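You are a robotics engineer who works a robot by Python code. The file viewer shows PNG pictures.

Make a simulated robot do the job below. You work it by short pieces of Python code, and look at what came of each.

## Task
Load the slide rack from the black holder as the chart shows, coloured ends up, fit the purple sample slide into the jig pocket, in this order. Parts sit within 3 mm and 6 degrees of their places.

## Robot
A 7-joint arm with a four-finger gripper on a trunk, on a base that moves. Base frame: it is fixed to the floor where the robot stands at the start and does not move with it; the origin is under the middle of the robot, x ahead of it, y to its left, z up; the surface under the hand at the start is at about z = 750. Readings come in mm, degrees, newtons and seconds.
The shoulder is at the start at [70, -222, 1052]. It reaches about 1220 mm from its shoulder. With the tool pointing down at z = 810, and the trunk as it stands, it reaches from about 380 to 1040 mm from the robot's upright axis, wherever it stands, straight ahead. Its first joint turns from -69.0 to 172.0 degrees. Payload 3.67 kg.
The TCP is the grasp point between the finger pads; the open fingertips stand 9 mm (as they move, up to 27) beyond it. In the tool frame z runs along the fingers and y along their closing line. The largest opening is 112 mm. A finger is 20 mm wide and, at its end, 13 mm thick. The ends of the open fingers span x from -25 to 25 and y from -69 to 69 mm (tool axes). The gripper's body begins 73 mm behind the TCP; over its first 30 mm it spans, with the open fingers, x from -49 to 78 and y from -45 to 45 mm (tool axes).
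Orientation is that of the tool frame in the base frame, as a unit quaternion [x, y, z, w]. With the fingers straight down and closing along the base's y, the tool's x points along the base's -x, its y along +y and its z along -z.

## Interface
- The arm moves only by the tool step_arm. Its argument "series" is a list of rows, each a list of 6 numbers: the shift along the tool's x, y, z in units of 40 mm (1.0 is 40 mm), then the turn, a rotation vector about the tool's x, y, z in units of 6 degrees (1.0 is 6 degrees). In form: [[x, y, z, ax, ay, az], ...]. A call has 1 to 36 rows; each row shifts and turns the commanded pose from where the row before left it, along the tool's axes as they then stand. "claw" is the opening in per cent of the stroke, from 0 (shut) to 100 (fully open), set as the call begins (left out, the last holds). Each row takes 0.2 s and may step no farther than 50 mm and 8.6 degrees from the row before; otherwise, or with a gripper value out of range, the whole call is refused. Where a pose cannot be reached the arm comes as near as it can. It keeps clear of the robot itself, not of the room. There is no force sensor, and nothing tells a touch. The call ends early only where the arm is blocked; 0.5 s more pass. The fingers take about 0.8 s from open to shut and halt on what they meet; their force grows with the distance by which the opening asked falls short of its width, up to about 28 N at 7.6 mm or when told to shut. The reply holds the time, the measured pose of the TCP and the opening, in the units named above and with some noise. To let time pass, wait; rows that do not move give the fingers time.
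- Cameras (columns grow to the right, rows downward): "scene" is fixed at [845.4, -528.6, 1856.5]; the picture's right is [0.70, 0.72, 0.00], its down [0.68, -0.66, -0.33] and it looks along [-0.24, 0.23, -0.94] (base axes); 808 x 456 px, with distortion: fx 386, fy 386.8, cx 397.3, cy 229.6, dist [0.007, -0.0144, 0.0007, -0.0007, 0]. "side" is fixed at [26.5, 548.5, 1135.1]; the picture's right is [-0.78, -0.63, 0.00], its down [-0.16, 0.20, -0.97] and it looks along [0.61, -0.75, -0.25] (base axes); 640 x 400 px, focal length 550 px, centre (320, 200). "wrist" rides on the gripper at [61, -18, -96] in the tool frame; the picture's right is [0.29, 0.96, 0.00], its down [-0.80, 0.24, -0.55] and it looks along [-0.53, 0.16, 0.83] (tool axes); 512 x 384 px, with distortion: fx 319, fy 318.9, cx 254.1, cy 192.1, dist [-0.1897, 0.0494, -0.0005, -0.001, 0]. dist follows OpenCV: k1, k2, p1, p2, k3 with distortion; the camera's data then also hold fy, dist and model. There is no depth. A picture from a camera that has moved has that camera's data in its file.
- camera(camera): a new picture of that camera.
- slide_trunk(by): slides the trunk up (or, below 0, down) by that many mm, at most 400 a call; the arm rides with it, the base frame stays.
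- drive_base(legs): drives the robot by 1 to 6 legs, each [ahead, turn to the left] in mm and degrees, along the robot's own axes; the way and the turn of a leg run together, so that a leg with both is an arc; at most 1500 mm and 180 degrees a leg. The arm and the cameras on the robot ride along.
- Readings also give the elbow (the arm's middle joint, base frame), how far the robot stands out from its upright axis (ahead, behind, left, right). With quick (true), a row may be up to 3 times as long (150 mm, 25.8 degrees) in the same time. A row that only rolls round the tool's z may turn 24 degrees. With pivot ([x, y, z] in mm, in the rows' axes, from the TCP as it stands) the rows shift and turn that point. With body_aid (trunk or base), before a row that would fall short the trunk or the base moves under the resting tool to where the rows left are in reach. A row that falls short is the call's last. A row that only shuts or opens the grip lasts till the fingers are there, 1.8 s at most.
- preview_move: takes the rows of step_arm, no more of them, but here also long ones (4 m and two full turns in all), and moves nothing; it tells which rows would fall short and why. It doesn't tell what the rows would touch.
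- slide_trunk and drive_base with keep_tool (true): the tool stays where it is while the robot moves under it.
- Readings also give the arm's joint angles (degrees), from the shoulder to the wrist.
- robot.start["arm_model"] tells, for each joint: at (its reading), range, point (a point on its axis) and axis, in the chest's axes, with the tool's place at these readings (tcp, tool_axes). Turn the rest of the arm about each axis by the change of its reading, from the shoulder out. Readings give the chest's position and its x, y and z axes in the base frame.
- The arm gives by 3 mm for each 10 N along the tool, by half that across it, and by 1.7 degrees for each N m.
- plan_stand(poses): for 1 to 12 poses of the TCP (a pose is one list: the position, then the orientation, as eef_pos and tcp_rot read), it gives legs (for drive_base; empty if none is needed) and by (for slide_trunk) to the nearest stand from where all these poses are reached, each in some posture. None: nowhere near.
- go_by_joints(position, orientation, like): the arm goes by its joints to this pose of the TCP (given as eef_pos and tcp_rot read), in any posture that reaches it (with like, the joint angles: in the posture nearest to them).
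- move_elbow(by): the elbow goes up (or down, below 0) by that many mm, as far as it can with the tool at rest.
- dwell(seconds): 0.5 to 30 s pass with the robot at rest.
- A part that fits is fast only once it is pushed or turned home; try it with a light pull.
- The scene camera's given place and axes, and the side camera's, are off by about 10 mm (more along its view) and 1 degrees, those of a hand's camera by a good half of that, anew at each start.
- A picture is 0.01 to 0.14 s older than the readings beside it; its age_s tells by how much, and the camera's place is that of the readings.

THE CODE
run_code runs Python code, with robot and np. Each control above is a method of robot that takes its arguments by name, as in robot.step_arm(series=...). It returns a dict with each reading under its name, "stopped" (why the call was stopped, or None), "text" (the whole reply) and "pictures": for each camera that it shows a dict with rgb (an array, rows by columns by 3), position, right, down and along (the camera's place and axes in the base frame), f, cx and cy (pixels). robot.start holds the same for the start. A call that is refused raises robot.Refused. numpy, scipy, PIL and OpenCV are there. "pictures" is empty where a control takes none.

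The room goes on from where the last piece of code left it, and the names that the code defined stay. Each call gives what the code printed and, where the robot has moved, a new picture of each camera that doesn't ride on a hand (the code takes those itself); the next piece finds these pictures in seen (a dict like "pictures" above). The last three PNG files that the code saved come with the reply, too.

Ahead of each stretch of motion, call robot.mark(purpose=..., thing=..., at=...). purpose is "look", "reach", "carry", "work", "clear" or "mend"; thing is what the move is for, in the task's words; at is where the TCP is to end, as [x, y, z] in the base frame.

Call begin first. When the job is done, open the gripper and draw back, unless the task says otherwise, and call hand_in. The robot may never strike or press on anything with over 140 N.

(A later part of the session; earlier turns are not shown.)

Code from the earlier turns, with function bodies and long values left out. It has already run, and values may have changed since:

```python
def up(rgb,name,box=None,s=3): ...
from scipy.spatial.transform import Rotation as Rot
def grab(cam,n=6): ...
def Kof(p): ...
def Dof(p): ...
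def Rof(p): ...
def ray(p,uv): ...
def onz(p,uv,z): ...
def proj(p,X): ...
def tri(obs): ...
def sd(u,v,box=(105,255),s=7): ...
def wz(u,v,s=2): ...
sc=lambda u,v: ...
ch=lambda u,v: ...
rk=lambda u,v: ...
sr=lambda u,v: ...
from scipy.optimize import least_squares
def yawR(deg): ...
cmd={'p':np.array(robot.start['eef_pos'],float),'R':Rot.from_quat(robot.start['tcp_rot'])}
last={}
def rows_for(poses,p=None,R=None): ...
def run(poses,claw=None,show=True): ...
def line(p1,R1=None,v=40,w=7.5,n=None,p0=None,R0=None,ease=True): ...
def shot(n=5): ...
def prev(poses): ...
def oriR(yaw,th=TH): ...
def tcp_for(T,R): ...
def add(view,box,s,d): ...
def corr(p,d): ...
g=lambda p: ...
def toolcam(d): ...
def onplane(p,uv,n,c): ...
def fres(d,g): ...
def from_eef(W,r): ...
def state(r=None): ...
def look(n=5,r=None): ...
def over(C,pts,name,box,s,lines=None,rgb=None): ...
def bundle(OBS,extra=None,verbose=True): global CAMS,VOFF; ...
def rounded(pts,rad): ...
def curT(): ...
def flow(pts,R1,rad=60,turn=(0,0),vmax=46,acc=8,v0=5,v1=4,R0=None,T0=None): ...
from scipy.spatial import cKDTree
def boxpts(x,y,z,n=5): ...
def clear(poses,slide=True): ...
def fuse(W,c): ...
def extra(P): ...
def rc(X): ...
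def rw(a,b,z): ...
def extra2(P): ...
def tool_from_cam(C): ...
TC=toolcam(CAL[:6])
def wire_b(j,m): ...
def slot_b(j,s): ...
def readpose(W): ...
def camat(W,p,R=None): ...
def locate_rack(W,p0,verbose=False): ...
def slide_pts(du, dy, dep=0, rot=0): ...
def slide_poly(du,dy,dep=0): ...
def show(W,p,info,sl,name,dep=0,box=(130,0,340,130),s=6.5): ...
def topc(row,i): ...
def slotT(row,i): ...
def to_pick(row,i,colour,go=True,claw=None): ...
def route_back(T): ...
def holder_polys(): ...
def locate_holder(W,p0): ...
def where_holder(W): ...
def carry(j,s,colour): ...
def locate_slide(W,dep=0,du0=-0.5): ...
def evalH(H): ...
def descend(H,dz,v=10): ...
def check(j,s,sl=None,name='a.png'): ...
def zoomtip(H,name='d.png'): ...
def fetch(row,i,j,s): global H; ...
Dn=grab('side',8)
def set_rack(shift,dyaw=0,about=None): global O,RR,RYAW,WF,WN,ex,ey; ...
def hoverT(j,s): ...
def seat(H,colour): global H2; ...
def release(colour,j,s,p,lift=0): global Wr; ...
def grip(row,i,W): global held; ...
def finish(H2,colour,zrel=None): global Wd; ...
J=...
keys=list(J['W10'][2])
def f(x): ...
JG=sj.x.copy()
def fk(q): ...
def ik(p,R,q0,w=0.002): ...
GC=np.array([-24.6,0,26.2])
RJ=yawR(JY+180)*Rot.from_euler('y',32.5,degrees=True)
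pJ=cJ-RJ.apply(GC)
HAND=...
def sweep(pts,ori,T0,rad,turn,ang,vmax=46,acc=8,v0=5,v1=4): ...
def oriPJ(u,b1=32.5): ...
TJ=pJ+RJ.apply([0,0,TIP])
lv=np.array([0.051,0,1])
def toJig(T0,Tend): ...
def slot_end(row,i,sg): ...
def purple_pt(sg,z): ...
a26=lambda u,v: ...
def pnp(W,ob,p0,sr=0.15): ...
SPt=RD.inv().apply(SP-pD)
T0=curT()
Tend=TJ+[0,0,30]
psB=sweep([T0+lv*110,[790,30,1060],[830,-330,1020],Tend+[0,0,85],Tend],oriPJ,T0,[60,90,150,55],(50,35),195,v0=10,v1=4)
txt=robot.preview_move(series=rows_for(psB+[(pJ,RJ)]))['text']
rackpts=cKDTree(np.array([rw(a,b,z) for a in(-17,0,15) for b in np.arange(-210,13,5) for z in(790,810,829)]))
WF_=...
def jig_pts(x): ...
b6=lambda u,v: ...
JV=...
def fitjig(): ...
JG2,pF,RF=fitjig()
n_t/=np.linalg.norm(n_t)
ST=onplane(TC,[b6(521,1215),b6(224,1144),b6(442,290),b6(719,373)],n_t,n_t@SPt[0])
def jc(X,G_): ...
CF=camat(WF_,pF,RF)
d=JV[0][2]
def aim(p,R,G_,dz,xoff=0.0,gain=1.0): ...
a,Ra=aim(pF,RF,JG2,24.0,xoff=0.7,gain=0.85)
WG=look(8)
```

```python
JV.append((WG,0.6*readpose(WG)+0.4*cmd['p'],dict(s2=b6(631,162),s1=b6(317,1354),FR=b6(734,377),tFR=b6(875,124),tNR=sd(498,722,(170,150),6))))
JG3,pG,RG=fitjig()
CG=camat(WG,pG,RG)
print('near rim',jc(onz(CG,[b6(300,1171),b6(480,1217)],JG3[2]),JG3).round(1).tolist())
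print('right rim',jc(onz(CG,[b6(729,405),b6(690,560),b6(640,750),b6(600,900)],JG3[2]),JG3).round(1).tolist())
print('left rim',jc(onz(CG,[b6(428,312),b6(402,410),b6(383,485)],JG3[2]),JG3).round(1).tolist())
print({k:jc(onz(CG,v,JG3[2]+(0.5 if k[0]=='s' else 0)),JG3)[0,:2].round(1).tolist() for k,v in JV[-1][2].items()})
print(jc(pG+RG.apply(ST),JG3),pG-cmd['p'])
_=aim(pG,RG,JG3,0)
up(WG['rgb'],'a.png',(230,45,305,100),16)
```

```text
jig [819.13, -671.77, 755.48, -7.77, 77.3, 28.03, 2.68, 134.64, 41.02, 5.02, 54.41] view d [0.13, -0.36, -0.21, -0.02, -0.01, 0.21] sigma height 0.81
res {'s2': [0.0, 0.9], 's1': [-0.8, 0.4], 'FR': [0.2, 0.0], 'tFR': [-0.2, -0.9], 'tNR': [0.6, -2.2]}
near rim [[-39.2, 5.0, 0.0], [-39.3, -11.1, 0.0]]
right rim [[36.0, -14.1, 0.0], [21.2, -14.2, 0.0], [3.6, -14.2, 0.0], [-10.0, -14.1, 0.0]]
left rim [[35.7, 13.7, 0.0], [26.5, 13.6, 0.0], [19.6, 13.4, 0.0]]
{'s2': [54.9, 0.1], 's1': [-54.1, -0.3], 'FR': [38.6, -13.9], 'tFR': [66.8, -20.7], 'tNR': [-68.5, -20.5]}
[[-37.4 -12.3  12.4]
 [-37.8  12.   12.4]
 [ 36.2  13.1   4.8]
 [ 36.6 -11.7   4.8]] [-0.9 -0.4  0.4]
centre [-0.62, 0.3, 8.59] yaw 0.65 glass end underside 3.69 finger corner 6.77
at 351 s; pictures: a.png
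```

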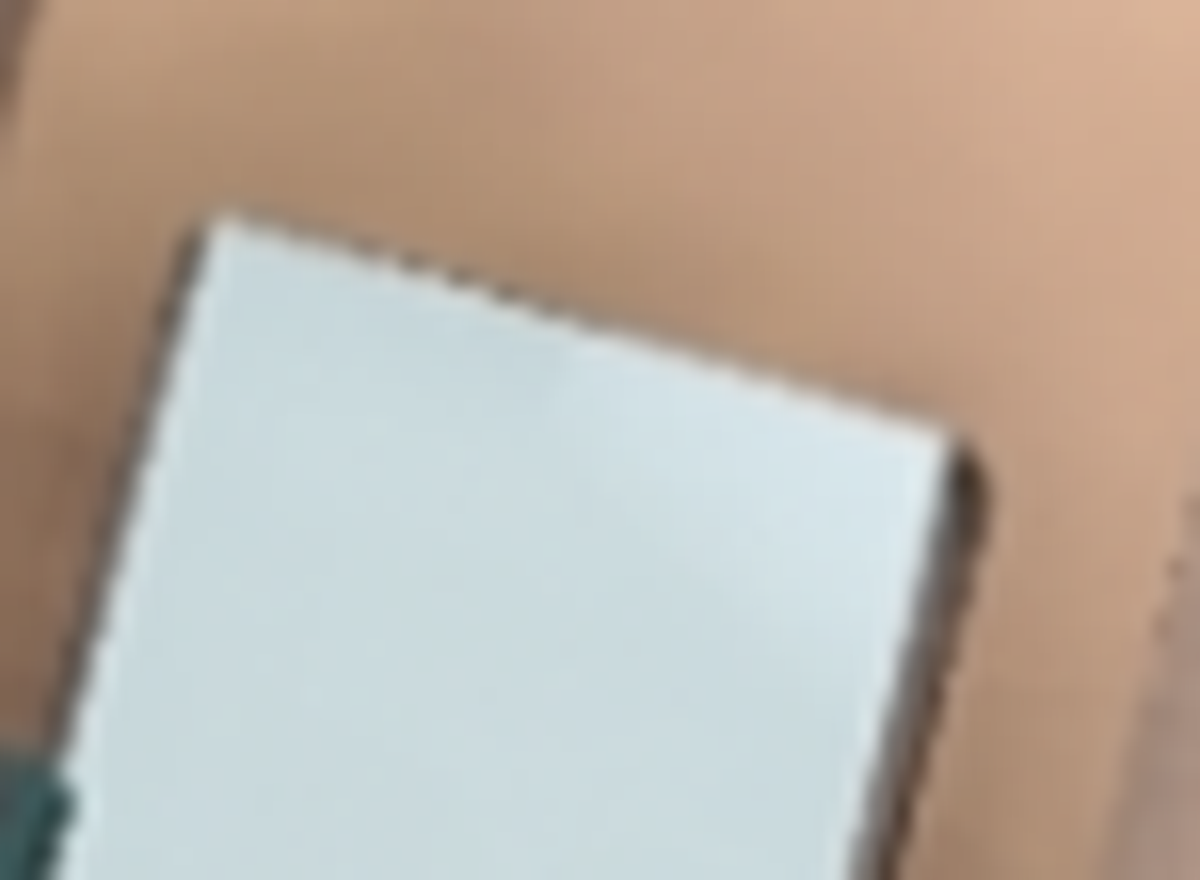

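```python
gw=pG+RG.apply(GC); Rz=Rot.from_euler('z',-0.5,degrees=True)
a=cmd['p']+(Rz.apply(pG-gw)-(pG-gw))+Rot.from_euler('z',JG3[3],degrees=True).apply([0.0,-0.05,-5.2])
run(line(a,Rz*cmd['R'],n=3))
WH=look(8); print(readpose(WH)-cmd['p'])
up(WH['rgb'],'b.png',(170,10,350,245),6); up(WH['rgb'],'a.png',(230,45,305,100),16)
```

```text
t 352.1 pos [794.6, -667.6, 794.8] err [-0.2  0.3  2.8] rot [-0.04, 0.03, -0.03] gap 25.3 stop None j [131.5, 71.2, 28.6, 92.1, -94.0, -38.9, -150.5]
[-0.3  0.5  2.5]
at 353 s; pictures: scene, side, b.png, a.png
```

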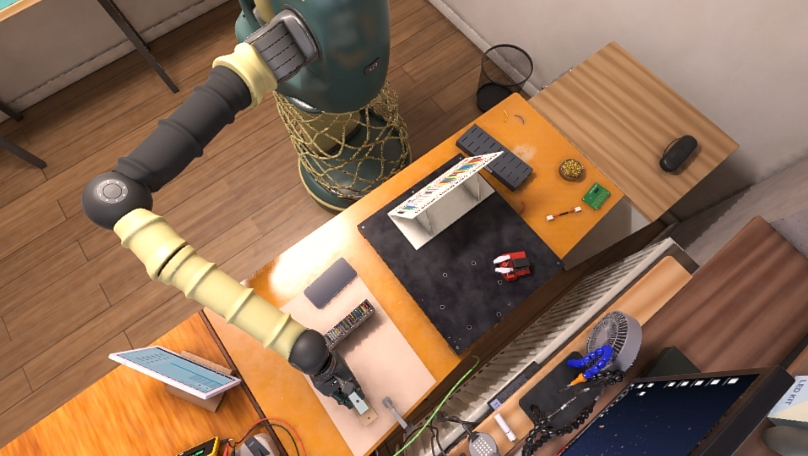

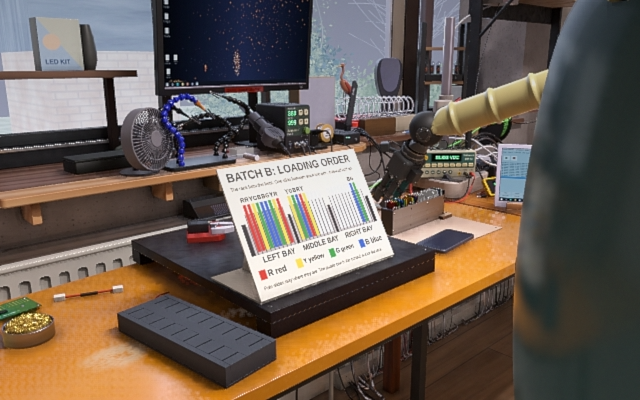

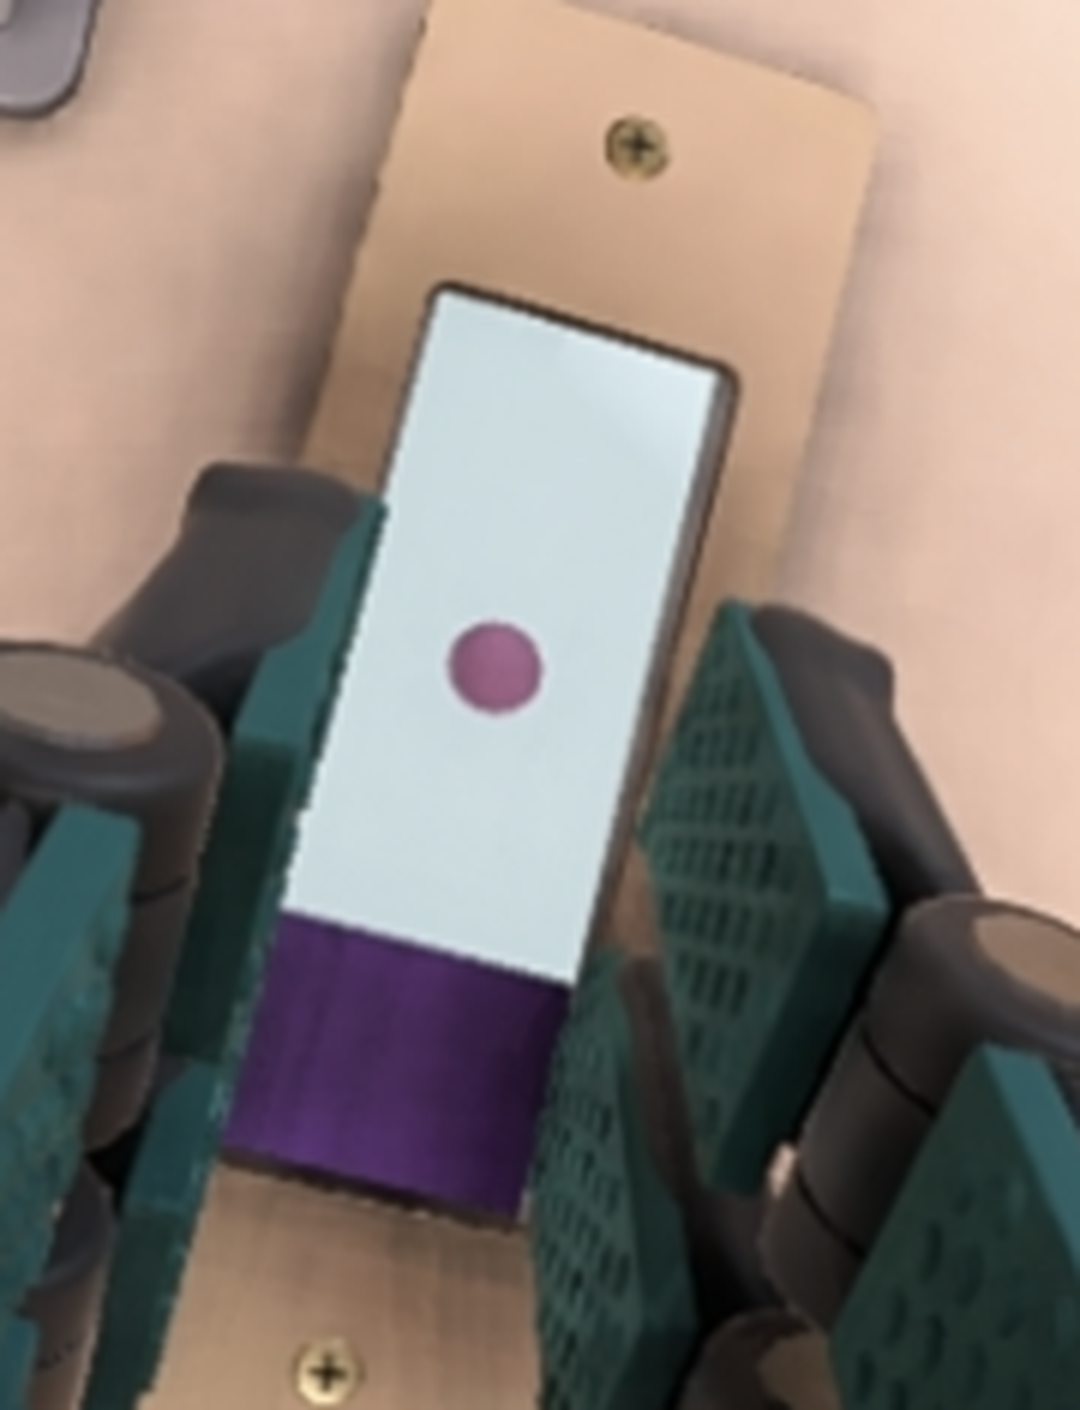

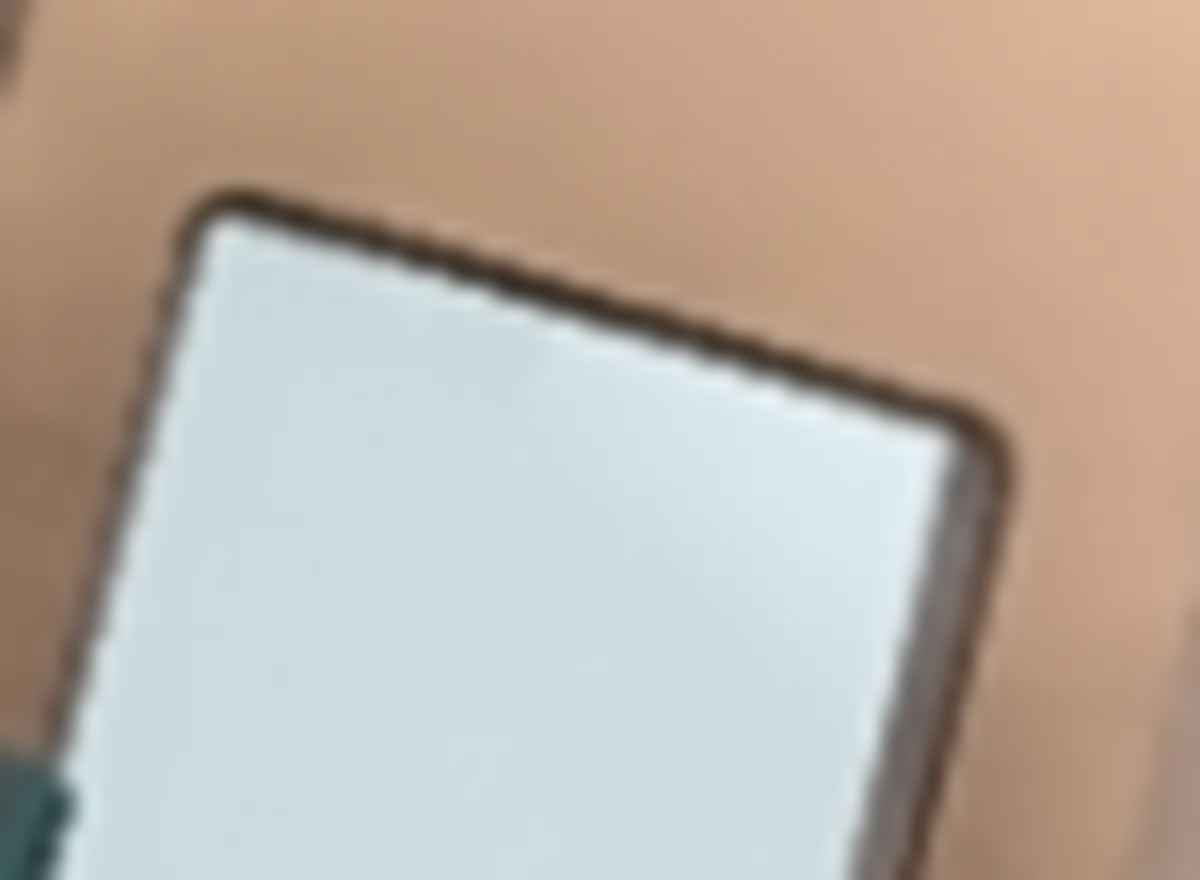

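```python
JV.append((WH,0.6*readpose(WH)+0.4*cmd['p'],dict(s2=b6(637,146),s1=b6(326,1374),FR=b6(743,368),FL=b6(434,278),tFR=b6(887,108))))
JG4,pH,RHH=fitjig()
CH_=camat(WH,pH,RHH)
print('near rim',jc(onz(CH_,[b6(260,1172),b6(480,1230)],JG4[2]),JG4).round(1).tolist())
print('far rim',jc(onz(CH_,[b6(480,288),b6(690,352)],JG4[2]),JG4).round(1).tolist())
print('right rim',jc(onz(CH_,[b6(736,410),b6(697,560),b6(648,750),b6(608,900)],JG4[2]),JG4).round(1).tolist())
print('left rim',jc(onz(CH_,[b6(424,312),b6(398,410),b6(380,485)],JG4[2]),JG4).round(1).tolist())
print(jc(pH+RHH.apply(ST),JG4),pH-cmd['p'])
_=aim(pH,RHH,JG4,0)
```

```text
jig [819.26, -671.81, 755.24, -7.77, 77.09, 28.01, 2.59, 134.49, 41.19, 5.1, 54.66] view d [-0.1, 0.01, 0.53, 0.01, 0.01, 0.03] sigma height 0.75
res {'s2': [-0.1, 1.1], 's1': [-0.1, 0.1], 'FR': [0.3, 0.2], 'FL': [0.3, -0.6], 'tFR': [-0.7, -0.6]}
near rim [[-39.4, 9.4, 0.0], [-39.8, -9.8, 0.0]]
far rim [[38.5, 10.1, 0.0], [38.5, -9.0, 0.0]]
right rim [[34.7, -14.1, 0.0], [20.6, -14.0, 0.0], [3.4, -13.8, 0.0], [-9.9, -13.6, 0.0]]
left rim [[35.0, 14.1, 0.0], [25.9, 14.1, 0.0], [19.2, 13.9, 0.0]]
[[-37.1 -11.3   9. ]
 [-37.2  13.    9.1]
 [ 36.7  13.2   1.5]
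 [ 36.9 -11.6   1.5]] [-0.3  0.3  2. ]
centre [-0.18, 0.79, 5.27] yaw -0.04 glass end underside 0.4 finger corner 3.44
at 353 s; pictures: none, as the robot has not moved
```

```python
a=cmd['p']+Rot.from_euler('z',JG4[3],degrees=True).apply([-0.1,-0.5,-2.0])
run(line(a,cmd['R'],n=2))
WI=look(8); print(readpose(WI)-cmd['p'])
up(WI['rgb'],'b.png',(170,10,350,245),6); up(WI['rgb'],'a.png',(230,45,305,100),16)
```

```text
t 353.1 pos [794.4, -667.7, 794.8] err [-0.2  0.7  4.8] rot [-0.04, 0.03, -0.03] gap 25.3 stop None j [131.5, 71.3, 28.6, 92.2, -94.2, -38.8, -150.4]
[-0.4  1.   4.5]
at 354 s; pictures: scene, side, b.png, a.png
```

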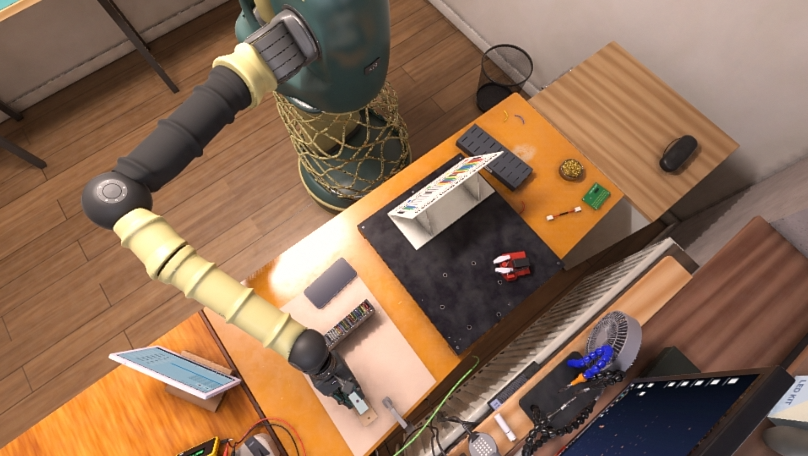

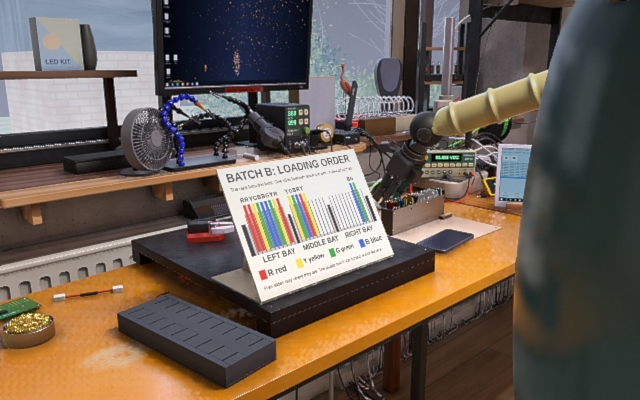

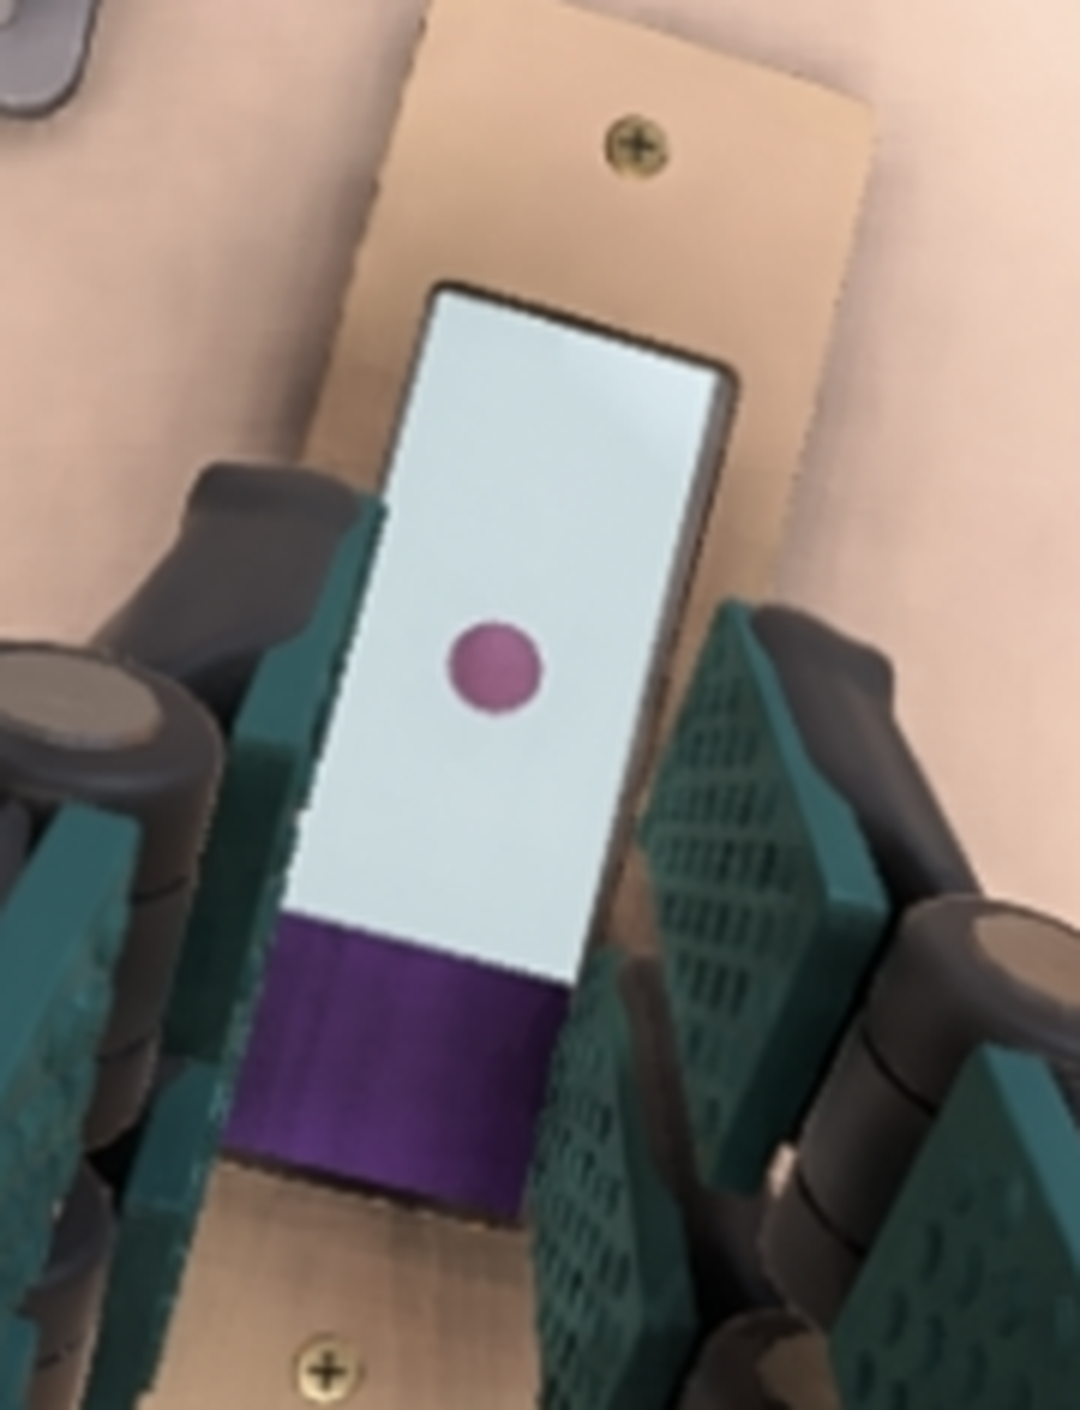

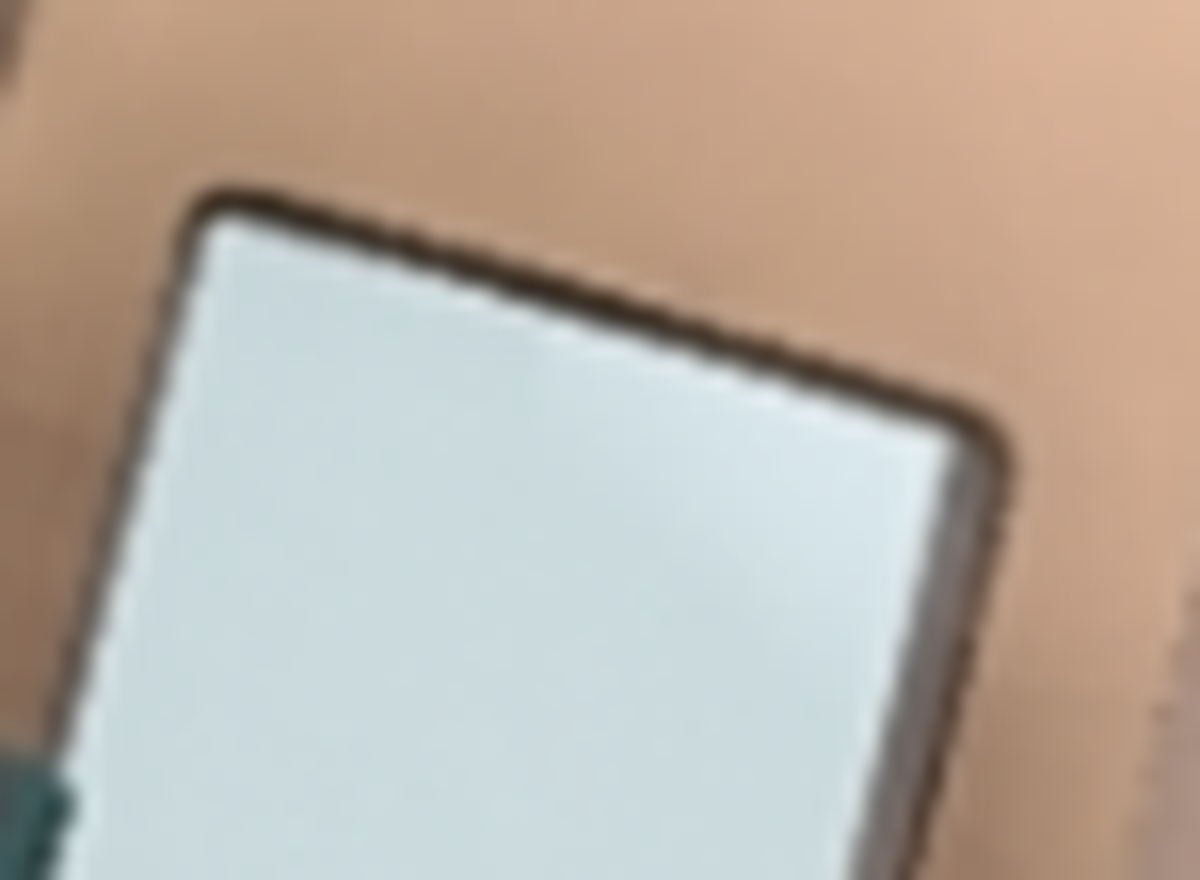

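```python
gw=cmd['p']+cmd['R'].apply(GC); ax=Rot.from_euler('z',JG4[3],degrees=True).apply([0,1,0]); Ry_=Rot.from_rotvec(ax*np.radians(0.5))
a=gw+Ry_.apply(cmd['p']-gw)+[0,0,3.7]
run(line(a,Ry_*cmd['R'],n=2))
WJ=look(8); print(readpose(WJ)-cmd['p'],WJ['tcp'])
up(WJ['rgb'],'b.png',(170,10,350,245),6); up(WJ['rgb'],'a.png',(230,45,305,100),16)
up(np.concatenate([Dn['rgb'][180:240,360:455],grab('side',4)['rgb'][180:240,360:455]],0),'c.png',s=9)
```

```text
t 354.3 pos [793.2, -668.6, 795.3] err [-1.7 -0.1  1.7] rot [-0.05, 0.36, -0.03] gap 25.3 stop None j [131.6, 71.0, 28.5, 92.0, -93.4, -39.5, -150.9]
[-1.6  0.8  0.7] [ 793.5 -668.4  795.3]
at 355 s; pictures: scene, side, b.png, a.png, c.png
```

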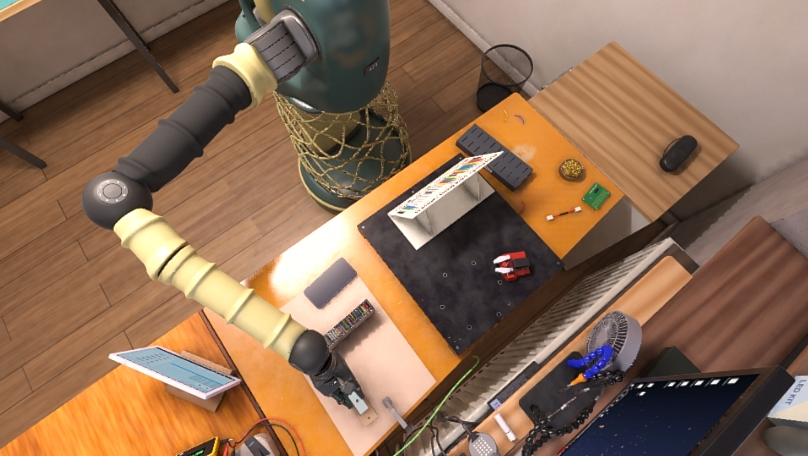

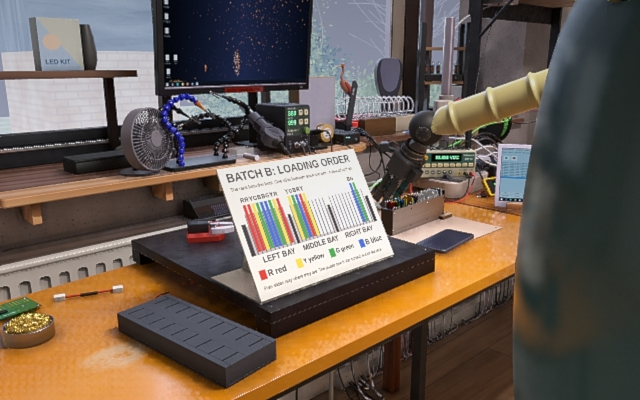

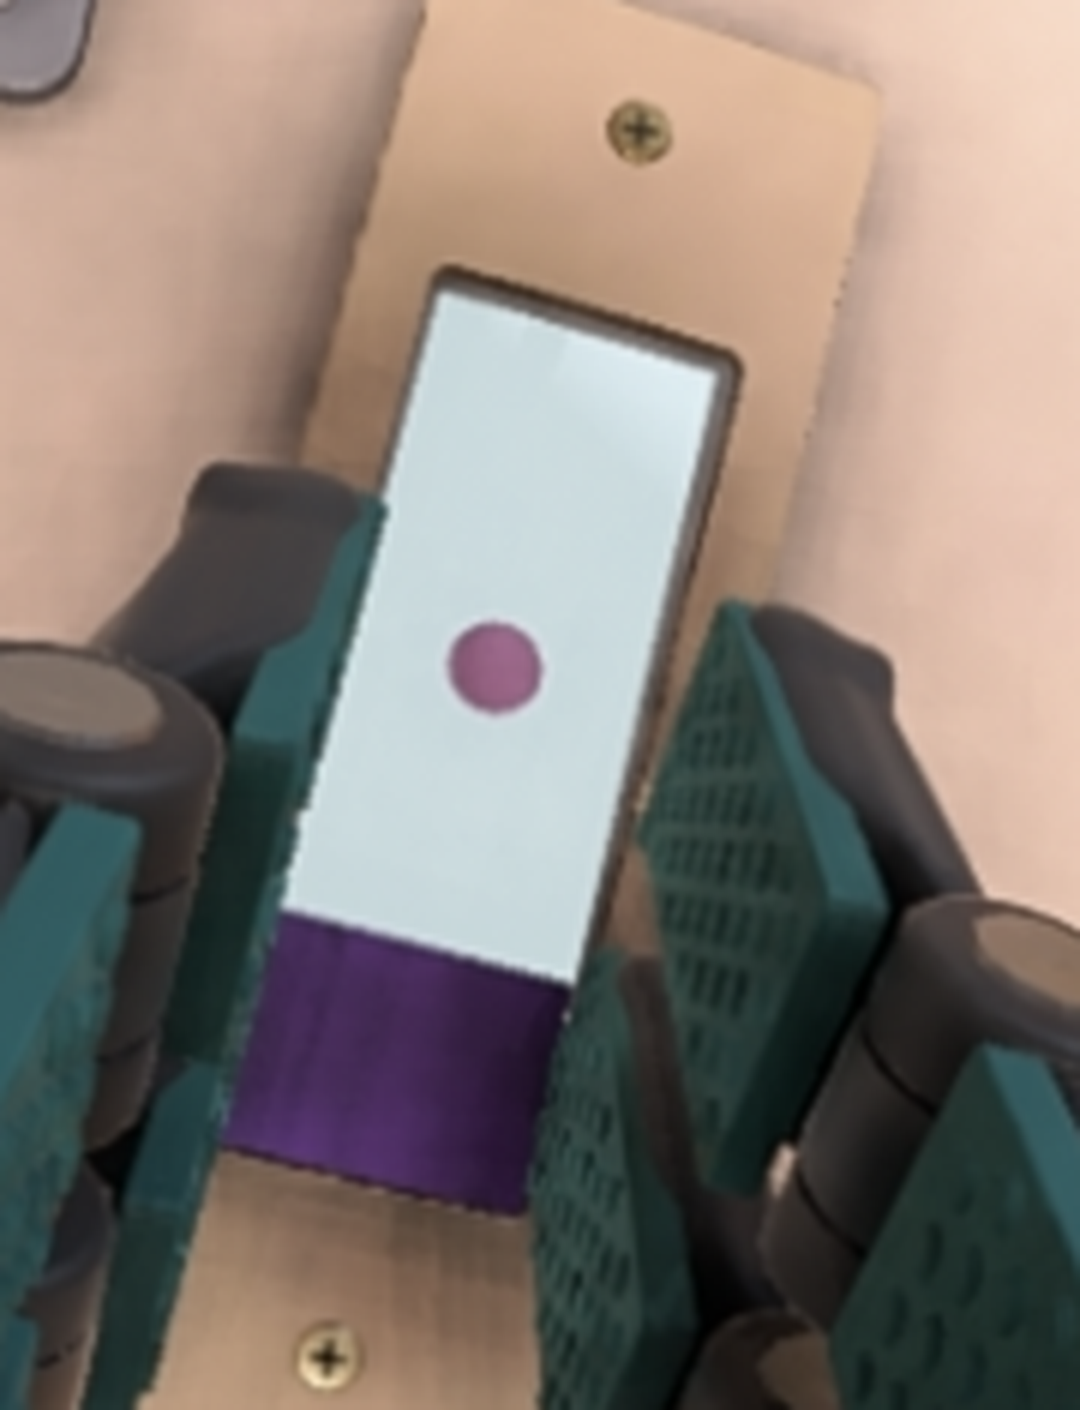

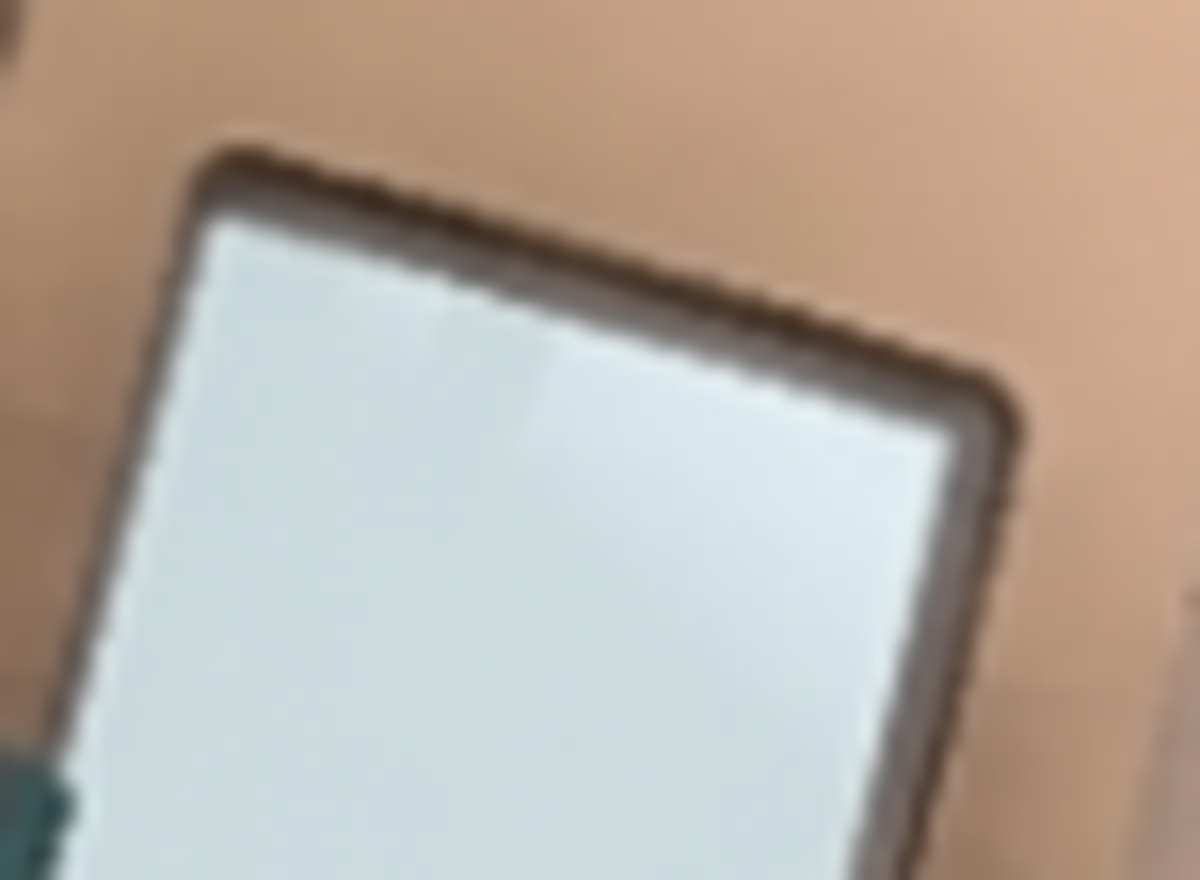

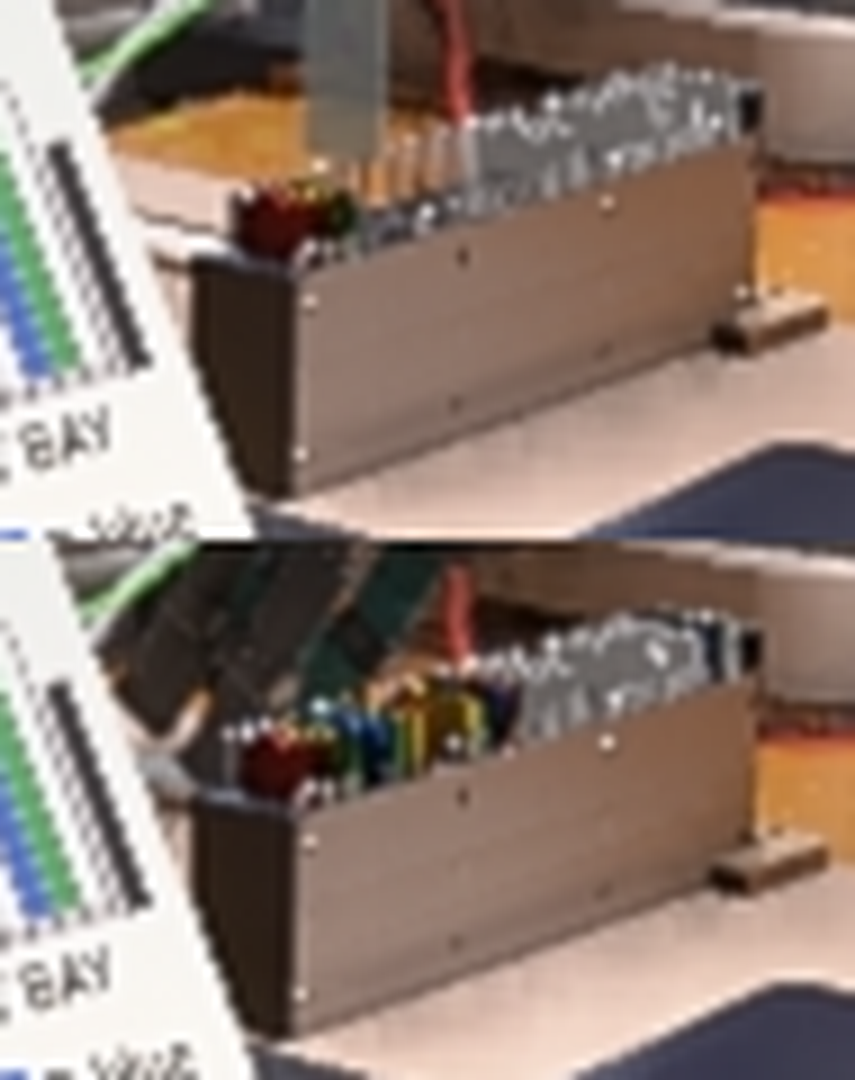

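```python
import inspect
print(cmd, JG4)
WK=look(4)
print(WK['tcp'],WK['gap'])
up(WK['rgb'],'b.png',(170,10,350,245),6)
up(WK['rgb'],'a.png',(0,0,512,384),2)
```

```text
{'p': array([ 794.9, -668.5,  793.6]), 'R': Rotation.from_matrix(array([[ 0.8, -0.1,  0.5],
                            [-0.1, -1. , -0.1],
                            [ 0.5, -0. , -0.8]]))} [ 819.3 -671.8  755.2   -7.8   77.1   28.     2.6  134.5   41.2    5.1   54.7]
[ 793.6 -668.3  795.4] 25.3
at 355 s; pictures: scene, side, b.png, a.png
```

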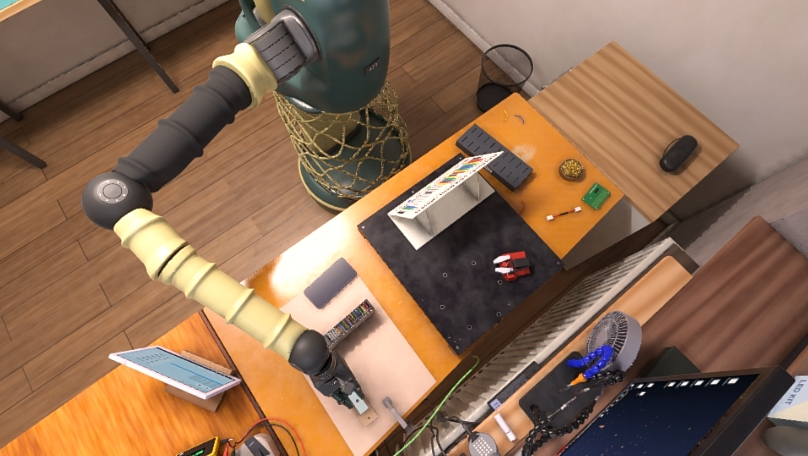

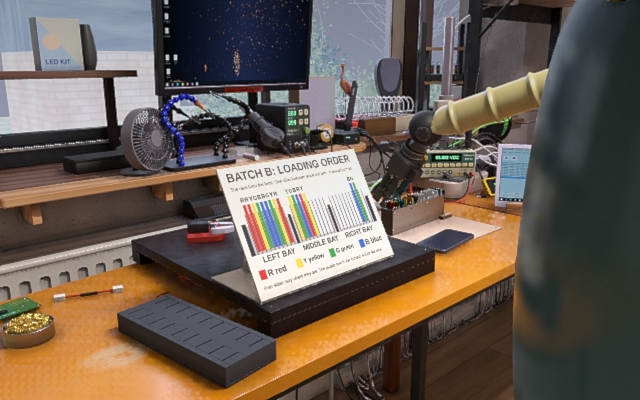

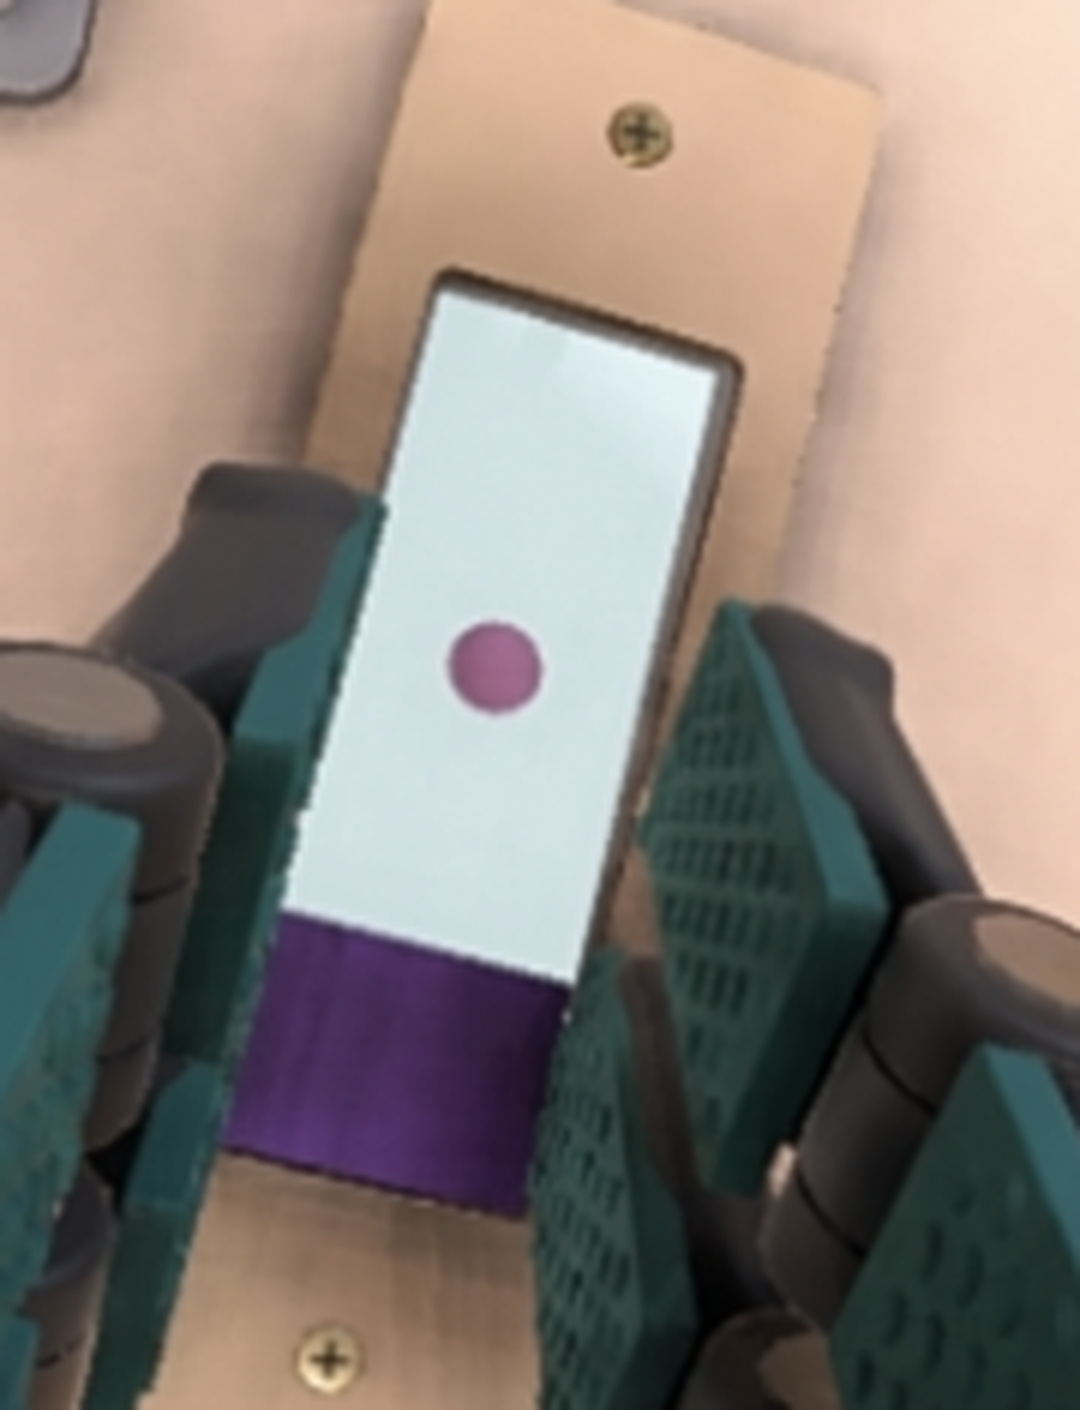

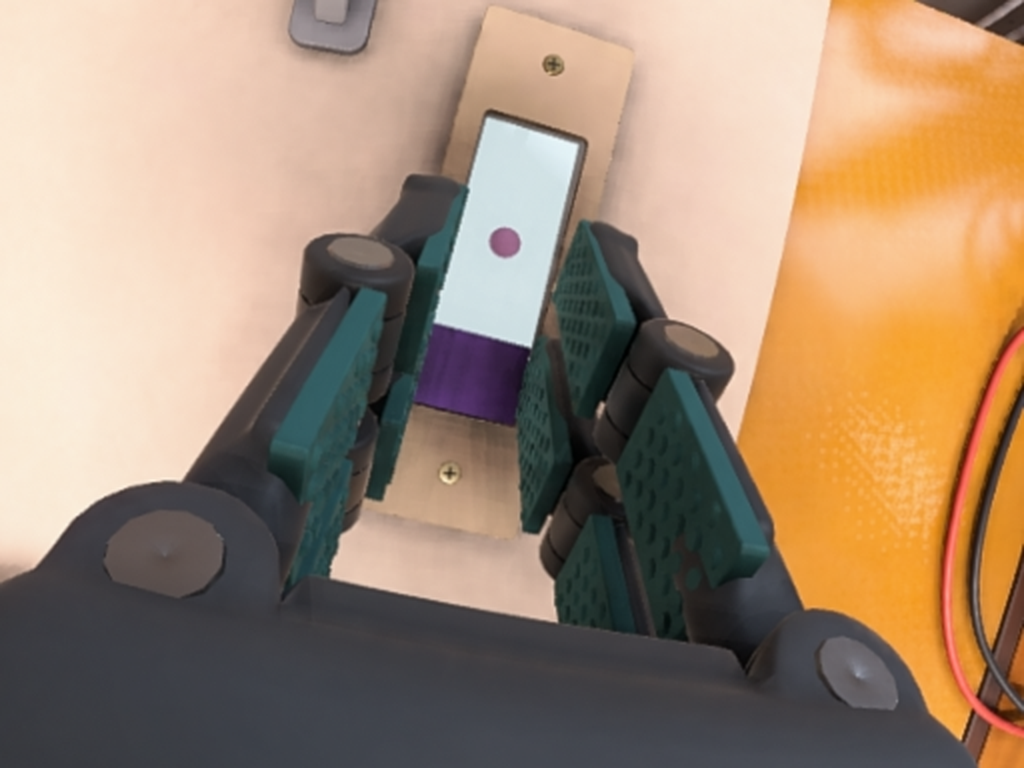

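```python
ex=Rot.from_euler('z',JG4[3],degrees=True).apply([1,0,0]); ey=Rot.from_euler('z',JG4[3],degrees=True).apply([0,1,0])
tgt=cmd['p']+1.1*ex-0.2*ey
robot.mark(purpose='carry',thing='purple sample slide',at=[float(v) for v in tgt])
r=run(line(tgt,n=1))
WL=look(5,r)
print(WL['tcp'],WL['gap'])
up(WK['rgb'],'a.png',(170,10,350,245),6)
up(WL['rgb'],'b.png',(170,10,350,245),6)
```

```text
t 355.7 pos [794.3, -669.5, 794.6] err [-1.7 -0.7  1. ] rot [0.05, 0.25, -0.0] gap 25.3 stop None j [131.5, 70.9, 28.6, 91.7, -93.0, -39.4, -151.3]
[ 794.3 -669.5  794.6] 25.3
at 356 s; pictures: scene, side, a.png, b.png
```

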